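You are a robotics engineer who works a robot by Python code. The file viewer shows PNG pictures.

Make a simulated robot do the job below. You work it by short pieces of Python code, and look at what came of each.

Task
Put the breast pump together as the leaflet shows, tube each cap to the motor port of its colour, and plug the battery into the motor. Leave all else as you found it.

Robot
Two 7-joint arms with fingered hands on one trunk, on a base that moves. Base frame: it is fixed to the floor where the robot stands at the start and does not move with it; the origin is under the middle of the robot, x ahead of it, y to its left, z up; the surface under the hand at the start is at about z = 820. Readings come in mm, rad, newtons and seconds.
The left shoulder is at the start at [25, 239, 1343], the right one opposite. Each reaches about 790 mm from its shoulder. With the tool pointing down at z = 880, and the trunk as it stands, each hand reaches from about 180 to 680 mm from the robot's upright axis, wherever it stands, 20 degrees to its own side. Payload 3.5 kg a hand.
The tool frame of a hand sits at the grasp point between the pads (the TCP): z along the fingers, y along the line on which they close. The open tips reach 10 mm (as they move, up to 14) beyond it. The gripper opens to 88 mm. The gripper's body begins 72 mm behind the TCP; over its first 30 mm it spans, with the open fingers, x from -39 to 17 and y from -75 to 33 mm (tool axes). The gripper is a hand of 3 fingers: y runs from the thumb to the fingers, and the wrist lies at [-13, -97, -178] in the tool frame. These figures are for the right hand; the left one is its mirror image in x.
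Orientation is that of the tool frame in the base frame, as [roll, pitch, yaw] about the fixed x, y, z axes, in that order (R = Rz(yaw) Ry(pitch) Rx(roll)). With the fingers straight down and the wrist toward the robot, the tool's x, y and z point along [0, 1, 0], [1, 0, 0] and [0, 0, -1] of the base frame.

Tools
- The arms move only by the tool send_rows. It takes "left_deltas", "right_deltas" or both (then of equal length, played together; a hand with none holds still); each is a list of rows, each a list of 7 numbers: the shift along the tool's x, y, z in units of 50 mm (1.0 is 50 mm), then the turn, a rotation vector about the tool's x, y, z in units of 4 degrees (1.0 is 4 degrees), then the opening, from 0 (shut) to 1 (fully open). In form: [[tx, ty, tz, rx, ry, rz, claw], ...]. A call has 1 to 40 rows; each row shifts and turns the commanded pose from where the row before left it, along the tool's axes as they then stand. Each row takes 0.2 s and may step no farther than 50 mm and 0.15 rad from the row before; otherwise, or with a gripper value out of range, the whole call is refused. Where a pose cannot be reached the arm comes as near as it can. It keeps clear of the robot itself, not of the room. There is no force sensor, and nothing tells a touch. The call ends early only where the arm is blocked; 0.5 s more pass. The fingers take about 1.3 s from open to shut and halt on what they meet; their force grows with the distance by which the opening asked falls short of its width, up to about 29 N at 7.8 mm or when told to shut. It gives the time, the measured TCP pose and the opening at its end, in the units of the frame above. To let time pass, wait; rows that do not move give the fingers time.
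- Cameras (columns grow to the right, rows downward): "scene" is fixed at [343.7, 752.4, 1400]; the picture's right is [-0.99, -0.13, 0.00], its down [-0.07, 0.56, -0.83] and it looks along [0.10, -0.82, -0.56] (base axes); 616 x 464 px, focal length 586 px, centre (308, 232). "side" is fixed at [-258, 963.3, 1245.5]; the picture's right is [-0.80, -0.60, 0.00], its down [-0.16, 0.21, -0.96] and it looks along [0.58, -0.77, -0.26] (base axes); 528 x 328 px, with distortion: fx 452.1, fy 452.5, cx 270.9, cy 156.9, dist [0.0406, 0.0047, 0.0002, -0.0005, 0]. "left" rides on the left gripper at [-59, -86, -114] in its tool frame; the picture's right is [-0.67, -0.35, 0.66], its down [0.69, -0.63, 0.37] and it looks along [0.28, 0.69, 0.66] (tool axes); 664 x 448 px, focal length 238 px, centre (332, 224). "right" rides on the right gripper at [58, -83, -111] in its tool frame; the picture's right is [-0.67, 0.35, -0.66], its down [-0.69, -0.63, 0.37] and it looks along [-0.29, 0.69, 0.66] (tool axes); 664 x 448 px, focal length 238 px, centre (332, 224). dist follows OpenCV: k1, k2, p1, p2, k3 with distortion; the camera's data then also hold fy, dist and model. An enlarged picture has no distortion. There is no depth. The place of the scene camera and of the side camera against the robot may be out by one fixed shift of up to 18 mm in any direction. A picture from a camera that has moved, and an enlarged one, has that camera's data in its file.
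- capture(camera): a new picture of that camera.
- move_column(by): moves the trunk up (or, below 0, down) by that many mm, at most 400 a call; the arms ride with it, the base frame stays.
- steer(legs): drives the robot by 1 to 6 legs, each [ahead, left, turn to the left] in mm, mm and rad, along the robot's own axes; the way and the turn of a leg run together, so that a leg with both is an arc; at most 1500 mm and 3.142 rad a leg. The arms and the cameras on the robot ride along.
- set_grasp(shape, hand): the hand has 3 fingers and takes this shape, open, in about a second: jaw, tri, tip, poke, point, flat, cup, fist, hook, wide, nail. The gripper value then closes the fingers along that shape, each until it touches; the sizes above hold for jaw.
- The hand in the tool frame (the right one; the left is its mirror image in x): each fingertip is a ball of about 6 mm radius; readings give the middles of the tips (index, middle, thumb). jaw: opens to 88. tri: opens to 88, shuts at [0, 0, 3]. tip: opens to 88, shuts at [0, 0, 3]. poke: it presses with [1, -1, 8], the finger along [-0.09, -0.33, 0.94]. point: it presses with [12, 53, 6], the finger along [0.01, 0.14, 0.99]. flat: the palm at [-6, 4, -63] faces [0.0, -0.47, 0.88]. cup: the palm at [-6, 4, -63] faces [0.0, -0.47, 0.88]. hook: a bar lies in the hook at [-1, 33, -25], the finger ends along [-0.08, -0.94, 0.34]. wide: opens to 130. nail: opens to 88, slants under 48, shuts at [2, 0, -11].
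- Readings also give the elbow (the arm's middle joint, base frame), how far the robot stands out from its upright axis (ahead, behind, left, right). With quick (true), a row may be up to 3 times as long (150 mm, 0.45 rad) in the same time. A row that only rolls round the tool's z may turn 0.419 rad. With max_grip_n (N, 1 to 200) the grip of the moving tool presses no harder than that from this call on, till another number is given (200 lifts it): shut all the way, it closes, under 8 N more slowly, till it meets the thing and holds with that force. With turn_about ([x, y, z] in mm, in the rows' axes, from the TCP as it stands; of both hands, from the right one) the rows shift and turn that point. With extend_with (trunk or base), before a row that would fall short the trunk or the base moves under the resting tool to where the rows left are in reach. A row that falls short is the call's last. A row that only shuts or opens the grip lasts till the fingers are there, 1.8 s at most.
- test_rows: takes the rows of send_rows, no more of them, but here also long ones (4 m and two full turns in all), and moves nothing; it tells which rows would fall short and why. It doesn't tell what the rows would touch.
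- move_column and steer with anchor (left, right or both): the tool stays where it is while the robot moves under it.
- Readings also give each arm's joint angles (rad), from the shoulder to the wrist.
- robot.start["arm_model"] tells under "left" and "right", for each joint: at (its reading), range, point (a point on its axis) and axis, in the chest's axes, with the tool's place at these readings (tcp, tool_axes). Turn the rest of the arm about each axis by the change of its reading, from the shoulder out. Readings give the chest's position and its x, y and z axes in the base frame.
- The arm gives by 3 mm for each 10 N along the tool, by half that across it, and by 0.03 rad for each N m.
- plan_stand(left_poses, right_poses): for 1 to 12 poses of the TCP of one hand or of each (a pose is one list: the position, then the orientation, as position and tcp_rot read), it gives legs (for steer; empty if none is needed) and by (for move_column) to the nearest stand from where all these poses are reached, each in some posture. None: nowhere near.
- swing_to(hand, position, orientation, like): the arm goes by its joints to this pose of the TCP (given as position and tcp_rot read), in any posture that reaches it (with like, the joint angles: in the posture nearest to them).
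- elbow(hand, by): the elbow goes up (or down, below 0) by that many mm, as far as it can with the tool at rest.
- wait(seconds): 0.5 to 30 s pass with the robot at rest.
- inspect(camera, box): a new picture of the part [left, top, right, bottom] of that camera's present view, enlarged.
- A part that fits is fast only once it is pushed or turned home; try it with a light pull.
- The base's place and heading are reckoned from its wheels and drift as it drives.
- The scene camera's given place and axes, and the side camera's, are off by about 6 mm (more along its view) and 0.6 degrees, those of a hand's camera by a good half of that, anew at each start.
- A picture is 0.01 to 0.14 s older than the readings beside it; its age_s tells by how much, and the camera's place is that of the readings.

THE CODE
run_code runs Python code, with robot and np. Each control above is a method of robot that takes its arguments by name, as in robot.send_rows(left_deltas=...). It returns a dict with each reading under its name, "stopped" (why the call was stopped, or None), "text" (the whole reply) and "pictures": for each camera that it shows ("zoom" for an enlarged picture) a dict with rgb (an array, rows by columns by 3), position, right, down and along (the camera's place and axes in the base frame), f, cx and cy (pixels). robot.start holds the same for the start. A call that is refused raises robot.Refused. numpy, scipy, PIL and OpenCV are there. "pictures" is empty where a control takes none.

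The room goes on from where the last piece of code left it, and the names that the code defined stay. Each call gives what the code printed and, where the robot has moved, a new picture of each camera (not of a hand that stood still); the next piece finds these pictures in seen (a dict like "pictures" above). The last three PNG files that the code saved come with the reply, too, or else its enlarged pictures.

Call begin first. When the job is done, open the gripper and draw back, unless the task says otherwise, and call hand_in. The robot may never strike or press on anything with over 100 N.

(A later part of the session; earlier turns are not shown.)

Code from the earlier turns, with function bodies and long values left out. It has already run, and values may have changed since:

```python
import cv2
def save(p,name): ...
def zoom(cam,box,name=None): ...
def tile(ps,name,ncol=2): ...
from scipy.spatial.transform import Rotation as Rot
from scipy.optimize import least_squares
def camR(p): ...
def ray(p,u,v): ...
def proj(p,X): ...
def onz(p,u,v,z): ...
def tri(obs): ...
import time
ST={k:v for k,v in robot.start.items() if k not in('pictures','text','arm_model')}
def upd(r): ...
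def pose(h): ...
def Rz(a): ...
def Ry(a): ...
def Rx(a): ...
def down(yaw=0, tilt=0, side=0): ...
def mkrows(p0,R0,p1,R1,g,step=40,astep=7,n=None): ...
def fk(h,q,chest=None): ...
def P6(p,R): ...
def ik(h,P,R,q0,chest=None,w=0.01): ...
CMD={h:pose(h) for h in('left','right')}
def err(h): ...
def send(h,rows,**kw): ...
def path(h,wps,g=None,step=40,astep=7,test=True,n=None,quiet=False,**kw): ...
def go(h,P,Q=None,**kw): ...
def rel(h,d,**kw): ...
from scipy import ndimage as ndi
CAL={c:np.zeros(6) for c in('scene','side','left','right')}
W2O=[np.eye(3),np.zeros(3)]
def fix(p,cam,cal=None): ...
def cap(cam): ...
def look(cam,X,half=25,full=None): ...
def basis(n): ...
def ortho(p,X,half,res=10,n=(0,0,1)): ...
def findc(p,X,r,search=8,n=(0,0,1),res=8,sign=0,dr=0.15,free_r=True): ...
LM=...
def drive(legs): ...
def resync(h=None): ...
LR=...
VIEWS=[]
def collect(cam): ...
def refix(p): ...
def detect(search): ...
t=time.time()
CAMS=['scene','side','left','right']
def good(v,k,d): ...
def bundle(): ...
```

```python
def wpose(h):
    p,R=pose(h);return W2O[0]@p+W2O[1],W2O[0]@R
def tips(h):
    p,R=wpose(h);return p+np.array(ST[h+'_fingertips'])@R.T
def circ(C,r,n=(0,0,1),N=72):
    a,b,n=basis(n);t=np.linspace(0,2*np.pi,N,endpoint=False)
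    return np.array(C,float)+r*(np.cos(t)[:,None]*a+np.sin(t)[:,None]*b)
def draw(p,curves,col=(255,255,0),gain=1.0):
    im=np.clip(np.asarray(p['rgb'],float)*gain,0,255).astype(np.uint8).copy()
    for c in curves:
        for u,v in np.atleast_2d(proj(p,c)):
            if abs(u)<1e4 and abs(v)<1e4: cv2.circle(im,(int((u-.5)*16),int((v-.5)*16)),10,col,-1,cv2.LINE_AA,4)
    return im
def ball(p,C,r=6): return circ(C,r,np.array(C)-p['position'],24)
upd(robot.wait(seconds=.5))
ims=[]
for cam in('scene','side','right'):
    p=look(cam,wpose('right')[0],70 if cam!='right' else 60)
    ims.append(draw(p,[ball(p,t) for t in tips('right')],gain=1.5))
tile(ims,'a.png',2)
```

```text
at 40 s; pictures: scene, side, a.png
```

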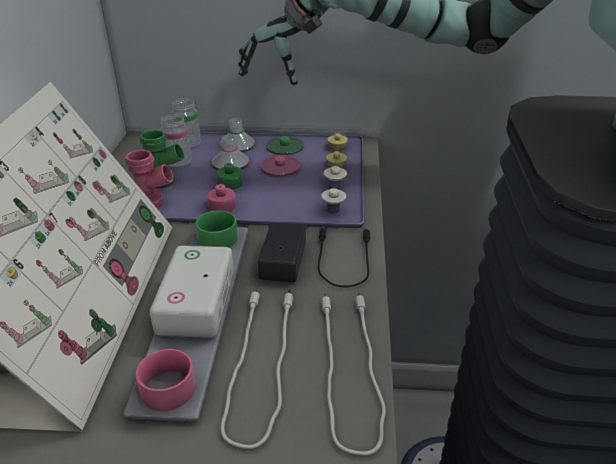

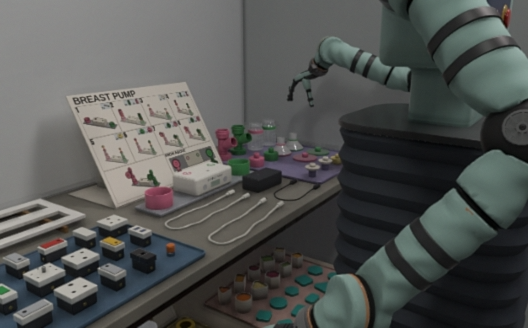

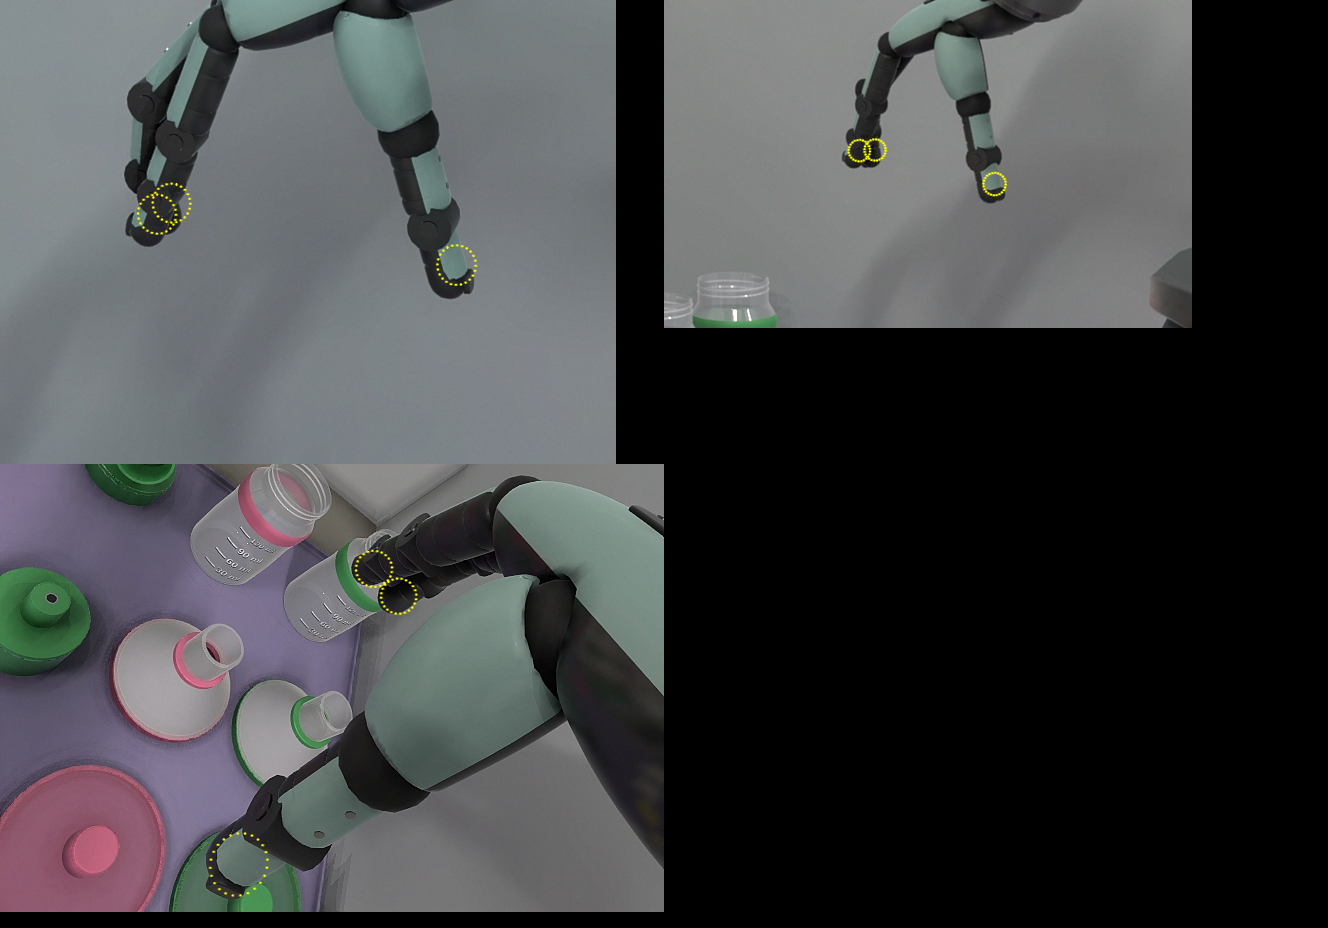

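```python
n0=len(VIEWS)
for P,Q in (([520,-80,980],down(15,-35)),([480,-40,980],down(20,35)),([500,-20,1000],down(20,10,35)),([500,-140,980],down(20,0,-30)),([500,-60,990],down(50,25,0)),([440,-200,980],down(0,20,10))):
    try: go('right',P,Q)
    except Exception as e: print(e);continue
    v=collect('right');print(list(v['z']),ST['right_joint angles'])
tile([v['full'] for v in VIEWS[n0:]],'b.png',3)
detect(5);bundle()
```

```text
right at [519.4 -79.8 984.7] err [-0.6  0.2  4.7] [-0.09 -0.34 -0.26] w 87.9 elb [281.9, -195.8, 1143.3]
['gport', 'mport', 'bat', 'pcap', 'gcap', 'w1', 'w2', 'y1'] [0.731, 0.257, -0.29, 1.222, 1.255, -2.238, 0.984]
right at [477.2 -40.4 982.5] err [-2.8 -0.4  2.5] [ 0.03 -0.09  0.01] w 87.9 elb [66.6, -260.7, 1051.5]
['pport', 'gport', 'mport', 'bat', 'pcap', 'gcap'] [-0.03, 0.349, -0.438, 1.939, 0.052, -0.62, 0.586]
right at [ 500.3  -21.4 1000.6] err [ 0.3 -1.4  0.6] [ 0.08 -0.31 -0.2 ] w 87.9 elb [197.3, -341.7, 1136.3]
['pport', 'gport', 'mport', 'bat', 'pcap', 'gcap'] [0.415, 0.735, -0.641, 1.705, 1.304, -0.707, 0.567]
right at [ 499.9 -139.8  981.6] err [-0.1  0.2  1.6] [-0.05 -0.1  -0.06] w 87.9 elb [213.1, -333.8, 1141.3]
['pcap', 'gcap', 'w1', 'w2'] [0.489, 0.724, -0.82, 1.906, 0.576, -1.672, 1.037]
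right at [497.8 -60.  991.8] err [-2.2  0.   1.8] [0.2  0.13 0.03] w 87.9 elb [223.1, -390.7, 1219.4]
['pport', 'gport', 'mport', 'bat', 'pcap'] [0.644, 1.037, -1.115, 1.775, 0.874, -0.187, 0.319]
right at [ 438.3 -201.5  981.3] err [-1.7 -1.5  1.3] [ 0.12 -0.08 -0.07] w 87.9 elb [33.2, -370.8, 1111.4]
['pport', 'gport', 'mport', 'bat', 'pcap', 'gcap', 'w1', 'w2', 'y1'] [-0.173, 0.749, -0.246, 2.091, 0.428, -0.831, 0.955]
scene [-4.37  8.99 -2.12] [-0.09 -0.37  0.22]
side [-3.86  9.1  -2.75] [-0.01  0.17 -0.24]
left [ 3.96  0.25 -0.37] [0.19 0.57 0.12]
right [  3.11  -0.26 -10.81] [ 0.1  -0.29  0.24]
pport [602.64 192.62 881.25]
gport [609.11  96.88 881.31]
mport [575.95 142.74 881.28]
bat [489.19  36.46 860.36]
pcap [ 627.02 -129.36  865.45]
gcap [ 632.23 -214.21  865.49]
w1 [ 422.38 -141.79  853.83]
w2 [ 427.55 -226.54  853.94]
y1 [ 432.76 -311.41  843.15]
y2 [ 437.88 -396.34  843.08]
rms 0.03985030464404284 []
left [-0.26 -0.67  0.38] [-0.06  0.   -0.05]  true-cmd [-0.56 -1.07  1.98]
left [-0.43  0.15  0.31] [-0.03  0.02 -0.05]  true-cmd [-0.73 -0.55  2.91]
left [-0.59 -0.45 -0.69] [ 0.03 -0.02  0.01]  true-cmd [ 0.01 -1.25  1.21]
left [0.63 0.18 0.24] [0.01 0.04 0.01]  true-cmd [-0.87  1.58  1.34]
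left [-0.08  0.75 -0.39] [ 0.04 -0.01  0.03]  true-cmd [-0.78 -0.25  2.31]
right [ 0.58 -0.67  0.19] [-0.04 -0.03  0.02]  true-cmd [1.38 0.53 0.79]
right [-0.5  -0.47 -0.04] [ 0.04  0.04 -0.08]  true-cmd [-1.2   1.03  2.66]
right [ 0.12 -0.74  0.75] [-0.05 -0.04  0.02]  true-cmd [-3.08  0.56  1.15]
right [0.37 0.6  0.5 ] [ 0.05 -0.03  0.02]  true-cmd [-1.23  2.7   3.5 ]
right [-0.3  -0.37  0.35] [-0.02  0.02  0.06]  true-cmd [-0.3   0.73  4.15]
right [ 0.41  0.61 -0.12] [ 0.03 -0.02  0.  ]  true-cmd [-0.19  2.61  0.88]
right [ 0.92 -0.18 -0.04] [ 0.   -0.03 -0.06]  true-cmd [ 0.32 -0.28  4.66]
right [-0.53  0.52 -0.64] [0.01 0.03 0.04]  true-cmd [-2.83  1.52  0.66]
right [-0.38 -0.66  0.33] [-0.01  0.01 -0.06]  true-cmd [-0.38 -2.06  1.03]
right [-0.1   0.05  0.37] [ 0.04 -0.   -0.01]  true-cmd [-0.2   0.35  1.87]
right [ 0.2  -0.01 -0.55] [-0.11  0.04  0.  ]  true-cmd [-2.1   0.09  1.35]
right [-0.09  1.3  -0.9 ] [-0.01  0.02  0.06]  true-cmd [-1.59 -0.2   0.3 ]
at 58 s; pictures: scene, right, side, b.png
```

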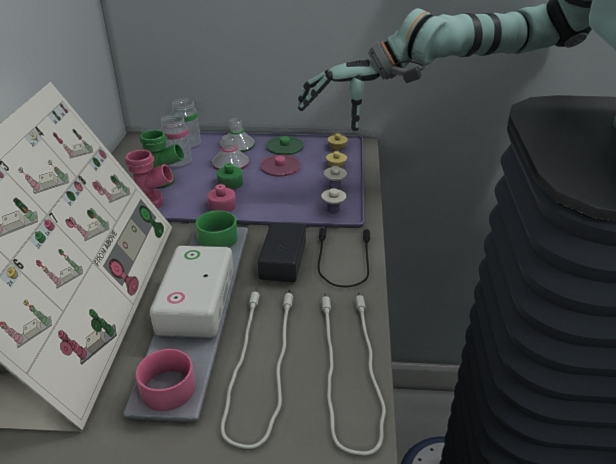

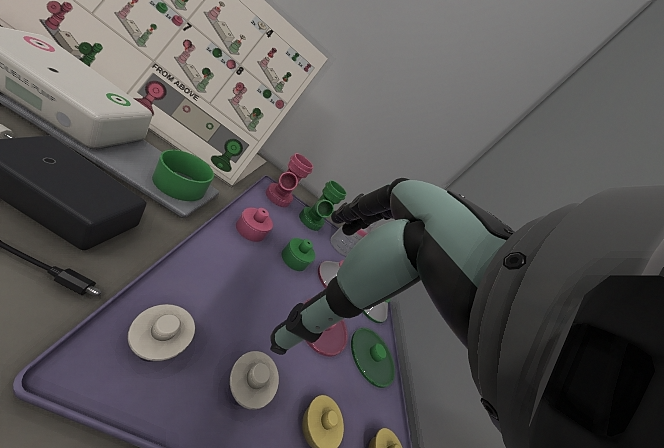

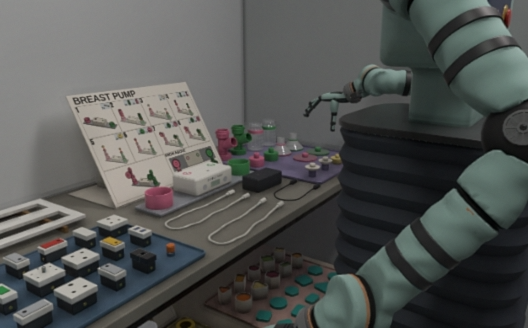

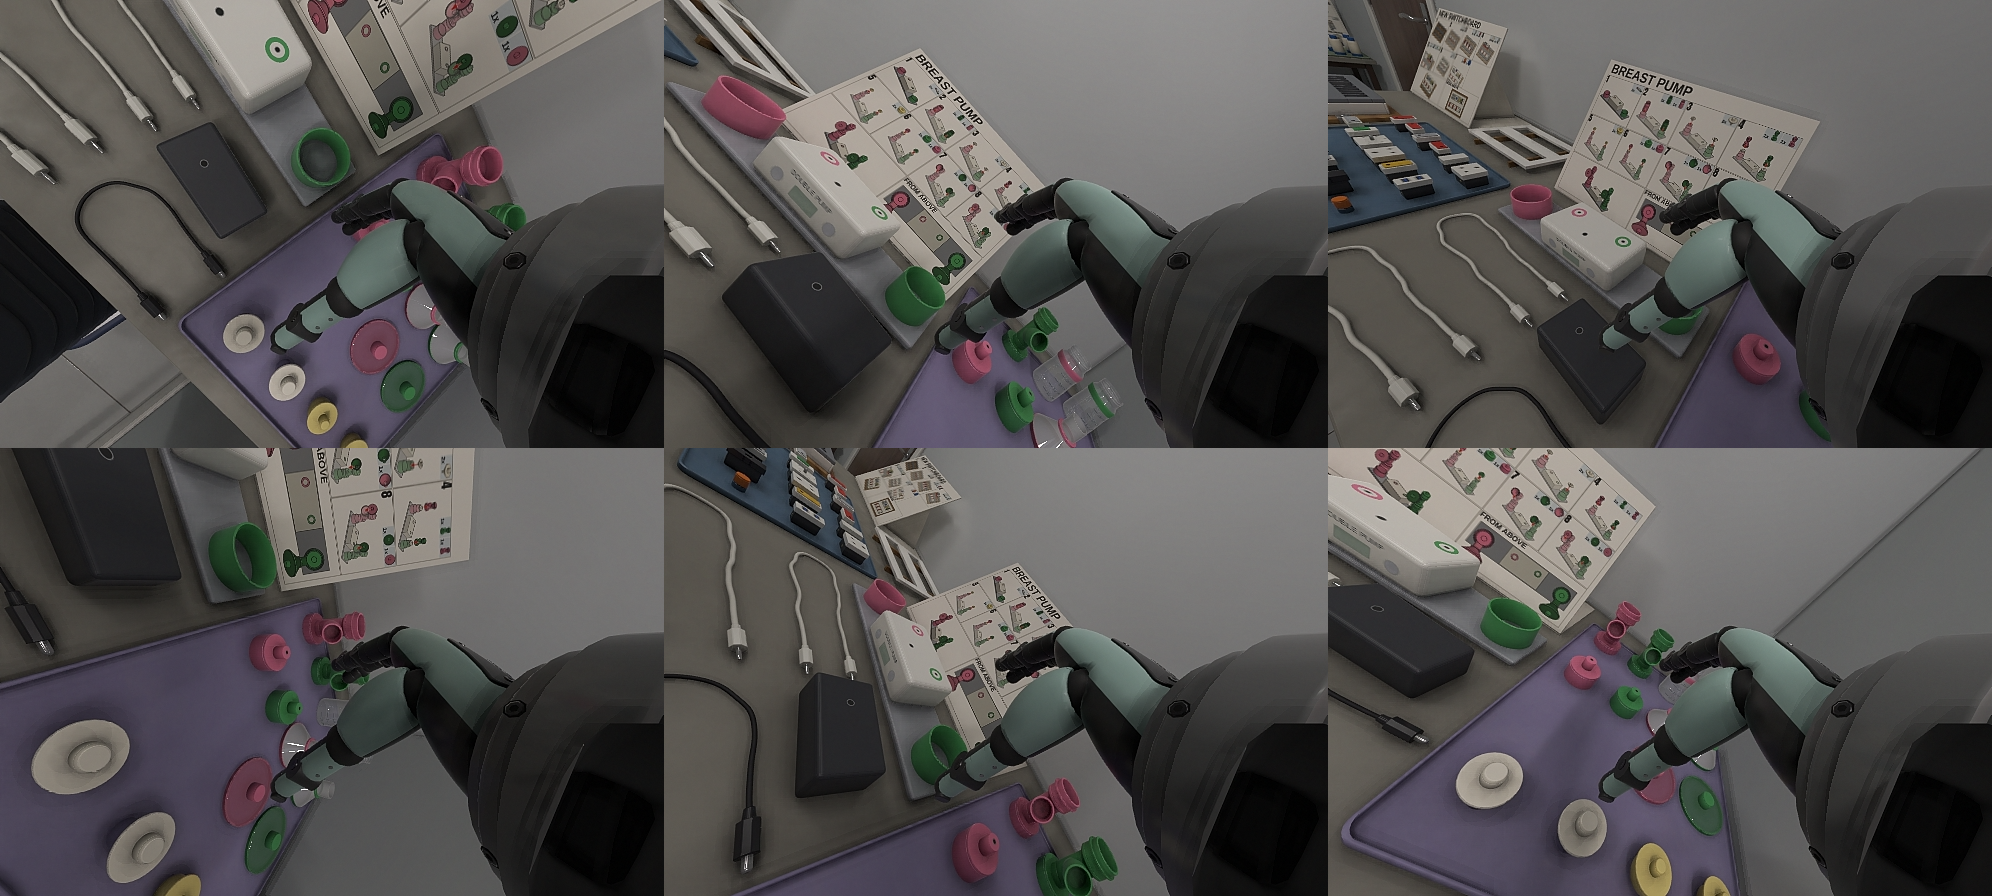

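```python
import inspect as _i
go('right',[500,-150,1040],down(10,0));upd(robot.wait(seconds=.5))
ims=[]
for cam in('scene','side','right'):
    p=look(cam,wpose('right')[0],70 if cam!='right' else 60)
    ims.append(draw(p,[ball(p,t) for t in tips('right')],gain=1.5))
tile(ims,'a.png',2)
def sidev(p,X,half,res=6,axis=(0,0,1),grid=10,gain=1.4):
    # view on the plane through X that holds 'axis' and faces the camera; grid in mm (u across, w along axis)
    X=np.array(X,float);ax=np.array(axis,float);d=X-p['position'];a=np.cross(d,ax);a/=np.linalg.norm(a)
    hx,hz=half if np.ndim(half) else (half,half)
    gx=np.arange(-hx*res,hx*res+1)/res;gz=np.arange(-hz*res,hz*res+1)/res
    P=X+gx[None,:,None]*a-gz[:,None,None]*ax;uv=(proj(p,P)-.5).astype(np.float32)
    im=cv2.remap(np.asarray(p['rgb']).astype(np.uint8),uv[...,0],uv[...,1],cv2.INTER_CUBIC)
    im=np.clip(im*gain,0,255).astype(np.uint8);o=im.copy();w0=X@ax if tuple(axis)==(0,0,1) else 0
    for u in np.arange(-(hx//grid)*grid,hx+.1,grid):
        x=int(round((u+hx)*res));cv2.line(o,(x,0),(x,im.shape[0]),(255,255,0) if u==0 else (0,255,255),1)
    for w in np.arange(np.ceil((w0-hz)/grid)*grid,w0+hz+.1,grid):
        y=int(round((w0+hz-w)*res));cv2.line(o,(0,y),(im.shape[1],y),(0,255,255),1);cv2.putText(im,'%d'%w,(1,y-1),0,.4,(255,255,0));cv2.putText(o,'%d'%w,(1,y-1),0,.4,(255,255,0))
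    return cv2.addWeighted(im,.75,o,.25,0)
ex=(LM['pcap']-LM['w1']);ey=LM['w1']-LM['y2'];ey/=np.linalg.norm(ey);ex=np.cross(ey,[0,0,1]);print(ex,ey,np.degrees(np.arctan2(ex[1],ex[0])))
f=cap('side')
ims=[sidev(look('side',X,40,f),X,(35,35),7) for X in (LM['w1']-[0,0,5],LM['y1'],LM['pcap']-[0,0,18])]
tile(ims,'b.png',3)
```

```text
right at [ 500.  -150.2 1040.7] err [ 0.  -0.2  0.7] [0.04 0.1  0.04] w 87.9 elb [194.4, -358.2, 1152.1]
[ 1.    0.06 -0.  ] [-0.06  1.    0.04] 3.4848760646594803
at 60 s; pictures: scene, right, side, a.png, b.png
```

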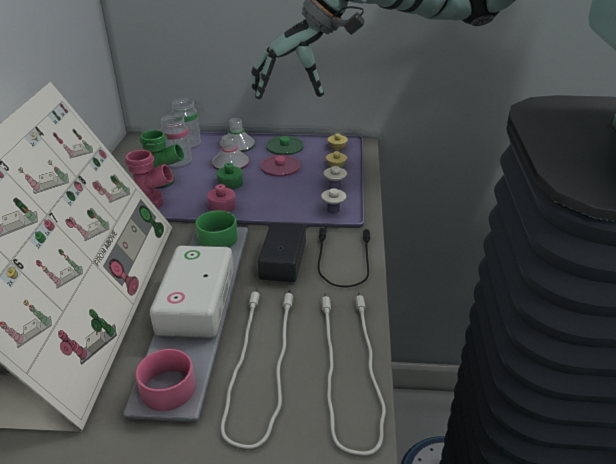

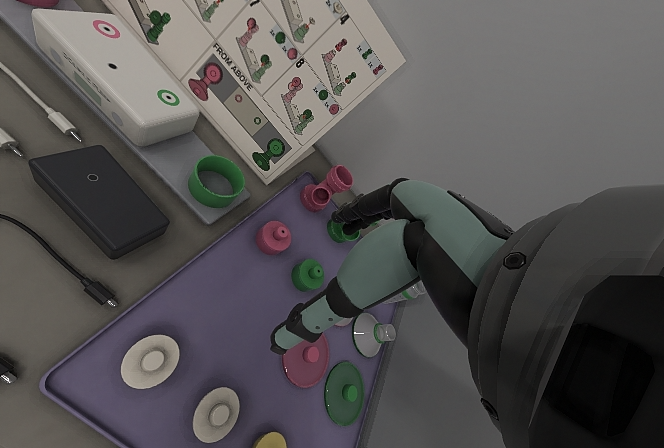

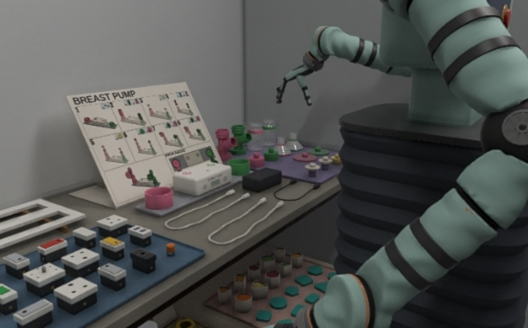

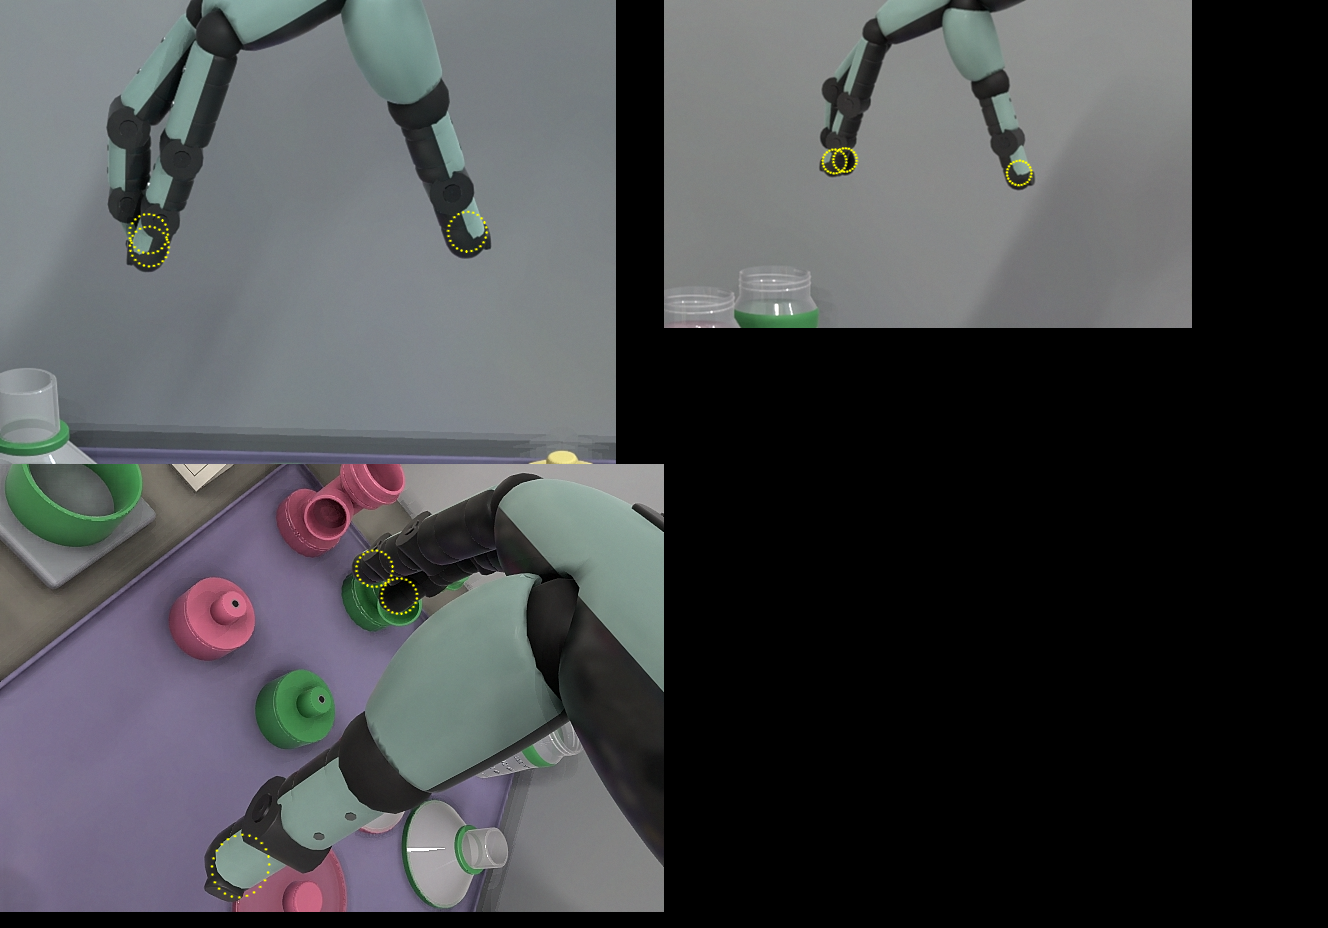

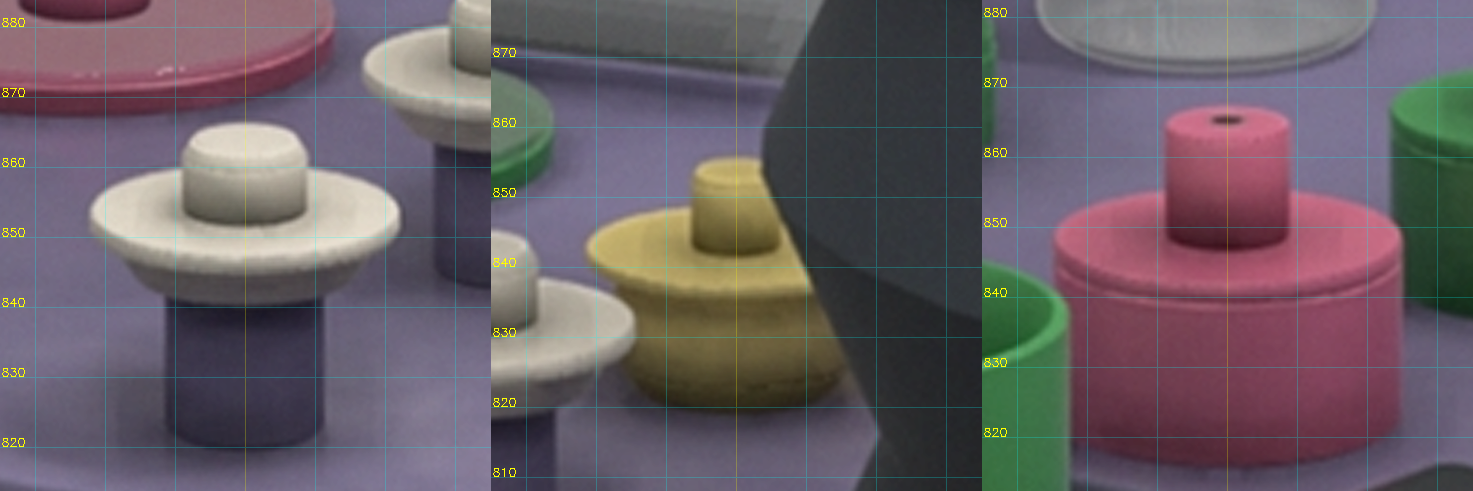

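```python
r=upd(robot.elbow(hand='right',by=-70));print(ST['right_elbow'],ST['right_joint angles'])
go('right',[560,-270,1030],down(-10,0));upd(robot.wait(seconds=.5))
ex=np.array([np.cos(np.radians(3.48)),np.sin(np.radians(3.48)),0]);ey=np.array([-ex[1],ex[0],0]);ez=np.array([0,0,1.])
def grid(u,j,z): 
    X=LM['w1']+ex*u-ey*85*j;X[2]=z;return X
print((LM['pcap']-LM['w1'])@ex,(LM['pcap']-LM['w1'])@ey)
OB={'pconn':grid(340,0,925),'gconn':grid(340,1,925),'pbot':grid(340,2,920),'gbot':grid(340,3,920),'pshield':grid(205,2,880),'gshield':grid(205,3,880),'pcov':grid(110,2,845),'gcov':grid(110,3,845)}
f=cap('side');g=cap('scene')
ims=[sidev(look('side',OB[k]*[1,1,0]+[0,0,875],65,f),OB[k]*[1,1,0]+[0,0,875],(50,65),4) for k in('pconn','pbot','pshield','pcov')]
ims+=[sidev(look('scene',OB[k]*[1,1,0]+[0,0,875],65,g),OB[k]*[1,1,0]+[0,0,875],(50,65),4) for k in('pconn','pbot','pshield','pcov')]
tile(ims,'a.png',4)
```

```text
[172.2, -278.2, 1081.8] [0.302, 0.429, -0.119, 1.962, 0.969, -1.838, 0.815]
right at [ 558.5 -268.7 1030.4] err [-1.5  1.3  0.4] [ 0.18 -0.3   0.1 ] w 87.9 elb [190.9, -299.6, 1107.1]
205.0195843212238 -0.01943064714747238
at 63 s; pictures: scene, right, side, a.png
```

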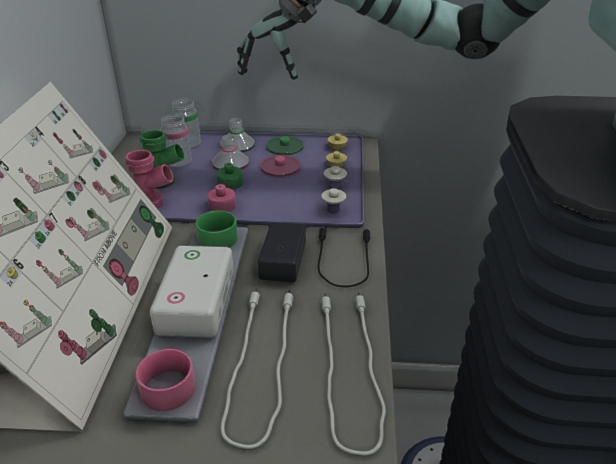

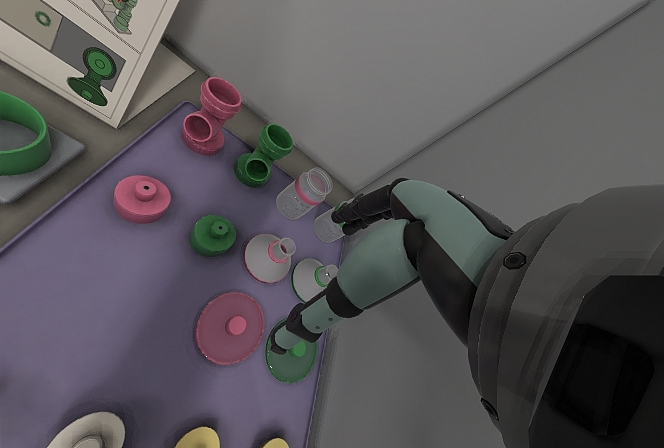

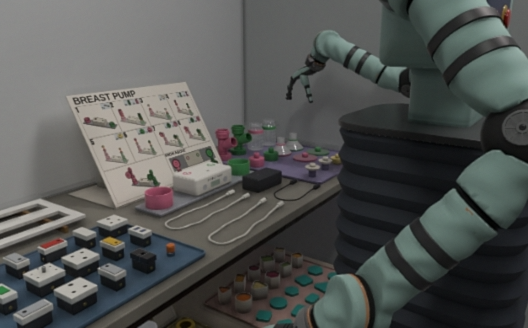

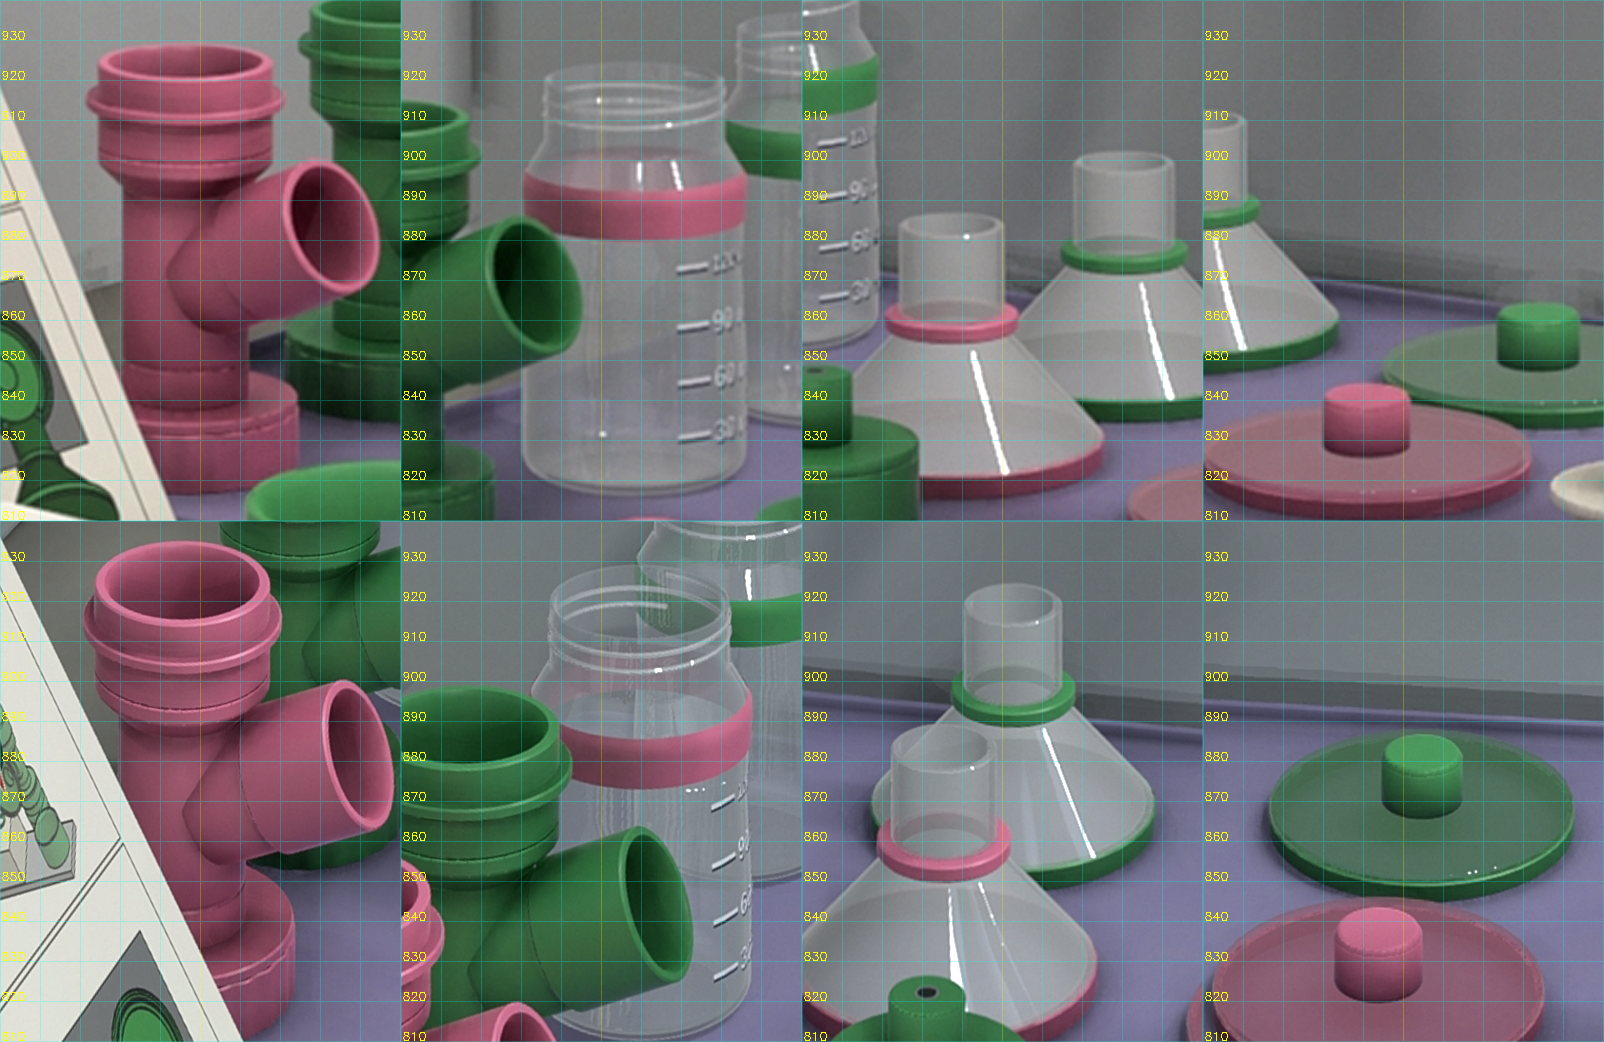

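```python
# model: prof = outer profile [(h,r),...] going up ; circ = [(h,r)] edges ; sil = [(h0,r0,h1,r1)] cone silhouettes
def samples(M,C,ax,p):
    a,b,n=basis(ax);cam=p['position'];L=[];T=[]
    for h,r in M['circ']:
        N=int(np.clip(r*3,16,72));t=np.linspace(0,2*np.pi,N,endpoint=False)
        L.append(np.c_[r*np.cos(t),r*np.sin(t),np.full(N,h)]);T.append(np.c_[-np.sin(t),np.cos(t),np.zeros(N)])
    B=np.c_[a,b,n];cl=(cam-C)@B;rho=np.hypot(cl[0],cl[1]);ph=np.arctan2(cl[1],cl[0])
    for h0,r0,h1,r1 in M.get('sil',[]):
        k=(r1-r0)/(h1-h0);c=(r0+k*(cl[2]-h0))/rho
        if abs(c)>=1: continue
        s=np.linspace(0,1,max(3,int(abs(h1-h0)/1.5)))
        for sg in(1,-1):
            t=ph+sg*np.arccos(c);rr=r0+(r1-r0)*s
            L.append(np.c_[rr*np.cos(t),rr*np.sin(t),h0+(h1-h0)*s]);T.append(np.tile([k*np.cos(t),k*np.sin(t),1],(len(s),1)))
    L=np.vstack(L);T=np.vstack(T);d=cl-L;d/=np.linalg.norm(d,axis=1)[:,None]
    Q=L[:,None,:]+d[:,None,:]*np.r_[np.arange(.7,12,.7),np.arange(12,130,2)][None,:,None]
    pr=np.array(M['prof'],float);Rq=np.interp(Q[...,2],pr[:,0],pr[:,1],left=0,right=0)
    vis=~(np.hypot(Q[...,0],Q[...,1])<Rq-.25).any(1)
    return L[vis]@B.T,T[vis]@B.T
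def fitrev(M,C,ax,pics,tilt=True,ranges=(3,2,1.2,.8,.6),mask=None,axprior=None,name=None,verbose=True,fixz=False):
    C=np.array(C,float);ax=np.array(ax,float);ax/=np.linalg.norm(ax);ax0=ax.copy()
    pics=[p for p in pics if p is not None]
    F=[cv2.GaussianBlur(np.sqrt(np.asarray(p['rgb'],np.float32))*16,(0,0),1.0) for p in pics]
    for rg in ranges:
        D=[]
        for p,f in zip(pics,F):
            L,T=samples(M,C,ax,p);X=C+L
            if mask is not None: m=mask(p,X);L,T,X=L[m],T[m],X[m]
            uv=proj(p,X);t=proj(p,X+T*.1)-uv;t/=np.linalg.norm(t,axis=1)[:,None]+1e-9;nn=np.c_[-t[:,1],t[:,0]]
            sc=p['f']/((C-p['position'])@p['along'])
            s=np.arange(-rg*sc-1,rg*sc+1.01,.5);P=uv[:,None]+nn[:,None]*s[None,:,None]-.5
            v=0
            for o in(-1.5,0,1.5):
                Pq=P+t[:,None]*o
                v=v+np.stack([ndi.map_coordinates(f[...,k],[Pq[...,1],Pq[...,0]],order=1,mode='nearest') for k in range(3)],-1)/3
            g=np.linalg.norm(v[:,2:]-v[:,:-2],axis=-1);s=s[1:-1]
            pk=np.zeros_like(g);pk[:,1:-1]=g[:,1:-1]*((g[:,1:-1]>=g[:,2:])&(g[:,1:-1]>=g[:,:-2]))
            i=np.argmax(np.sqrt(pk)*np.exp(-.5*(s/(rg*sc*.8))**2),1);j=np.arange(len(i));i=np.clip(i,1,len(s)-2)
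            g0,g1,g2=g[j,i-1],g[j,i],g[j,i+1];off=s[i]+.5*np.clip(.5*(g0-g2)/(g0-2*g1+g2-1e-9),-1,1)
            H,W=f.shape[:2];ok=(pk[j,i]>2.0)&(uv[:,0]>3)&(uv[:,0]<W-3)&(uv[:,1]>3)&(uv[:,1]<H-3)
            D.append((p,L[ok],nn[ok],(uv+nn*off[:,None])[ok],sc,np.sqrt(np.clip(g1[ok]/10,0,1))))
        a,b,_=basis(ax)
        def fn(x,raw=False):
            R=Rot.from_rotvec((a*x[3]+b*x[4])/100).as_matrix() if tilt else np.eye(3)
            r=[((proj(p,C+x[:3]+L@R.T)-e)*nn).sum(1)/sc*(1 if raw else w) for p,L,nn,e,sc,w in D]
            if raw: return r
            ex_=[x[:3]*.02,x[3:]*.02]
            if fixz: ex_.append([x[2]*50])
            if axprior: ex_.append((R@ax-ax0)*100*axprior)
            return np.concatenate(r+ex_)
        x=least_squares(fn,np.zeros(5),loss='cauchy',f_scale=max(.15,rg/4)).x
        rr=fn(x,True);C=C+x[:3]
        if tilt: ax=Rot.from_rotvec((a*x[3]+b*x[4])/100).as_matrix()@ax
    vis=[draw(p,[C+samples(M,C,ax,p)[0]],gain=1.4) for p in pics]
    if verbose: print(name or '','C',C,'tilt(x,y deg)',np.degrees(np.arcsin(ax[:2])),'| inl',[(p['cam'],len(r),int((abs(r)<.25).sum())) for p,r in zip(pics,rr)])
    return C,ax,vis
MOD={
'conn':dict(prof=[(-102,28),(-85,28),(-84.9,16),(-30,16),(-25,22),(-10.5,22),(-10,24.7),(-8.5,24.7),(-8,22),(0,22)],circ=[(0,22),(0,18.8),(-102,28)],sil=[(-23,22,-12,22),(-7,22,-1,22),(-100,28,-86,28)]),
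'bot':dict(prof=[(-97,28),(-27,28),(-15,22),(0,22)],circ=[(-97,28),(-35,28.2),(-26,28.2)],sil=[(-92,28,-27,28),(-14,22,-1,22)]),
'shield':dict(prof=[(-61,38),(-57,38),(-26,14),(-25,16.5),(-23,16.5),(-22.9,13),(0,13)],circ=[(0,13),(-61,38),(-57,38)],sil=[(-22,13,-1,13),(-55,36.5,-28,15.5)]),
'cov':dict(prof=[(-19,41),(-14.1,41),(-14,11),(0,11)],circ=[(-19,41),(-14,11)],sil=[(-13,11,-2,11)]),
'cup':dict(prof=[(-32,32),(0,32)],circ=[(0,32),(0,29.3)],sil=[(-30,32,-1,32)])}
OB={'pconn':grid(345,0,925),'gconn':grid(345,1,925),'pbot':grid(330,2,920),'gbot':grid(330,3,920),'pshield':grid(220,2,884),'gshield':grid(220,3,884),'pcov':grid(120,2,842),'gcov':grid(120,3,842)}
mid=(LM['pport']+LM['gport'])/2;my=(LM['pport']-LM['gport']);my[2]=0;my/=np.linalg.norm(my);mx=np.cross(my,ez);print('motor heading',np.degrees(np.arctan2(mx[1],mx[0])))
def pics(X,half,cams=('scene','side','right')): return [look(c,X,half) for c in cams]
ims=[]
for k in('pconn','pbot','pshield','pcov'):
    M=MOD[k[1:]];ps=pics(OB[k]+[0,0,M['prof'][0][0]/2],55)
    C,ax,vis=fitrev(M,OB[k],ez,ps,tilt=False,name=k);print(C-OB[k]);ims+=vis
tile(ims[:6],'a.png',3);tile(ims[6:],'b.png',3)
for k,(u,v) in(('gcup',(216,220)),('pcup',(165,367))):
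    f=cap('scene');X=onz(f,u,v,860);a=findc(look('scene',X,50),X,32,8);print(a['C'],a['r'])
    OB[k]=a['C']
ims=[sidev(look('side',OB[k],45),OB[k],(45,45),6) for k in('gcup','pcup')];tile(ims,'c.png')
```

```text
motor heading 3.8637366081113353
pconn C [ 767.01 -121.9   923.23] tilt(x,y deg) [0. 0.] | inl [('scene', 163, 117), ('side', 136, 57), ('right', 174, 120)]
[ 0.26 -1.06 -1.77]
pbot C [ 762.88 -293.16  921.97] tilt(x,y deg) [0. 0.] | inl [('scene', 156, 77), ('side', 136, 61), ('right', 197, 141)]
[ 0.79 -1.72  1.97]
pshield C [ 652.75 -299.44  883.64] tilt(x,y deg) [0. 0.] | inl [('scene', 123, 50), ('side', 80, 43), ('right', 113, 66)]
[ 0.45 -1.32 -0.36]
pcov C [ 549.59 -299.    845.09] tilt(x,y deg) [0. 0.] | inl [('scene', 41, 22), ('side', 64, 53), ('right', 29, 13)]
[-2.89  5.19  3.09]
[607.86 -25.39 860.  ] 33.45591456553459
[585.94 298.02 860.  ] 33.35862502997429
at 63 s; pictures: a.png, b.png, c.png
```

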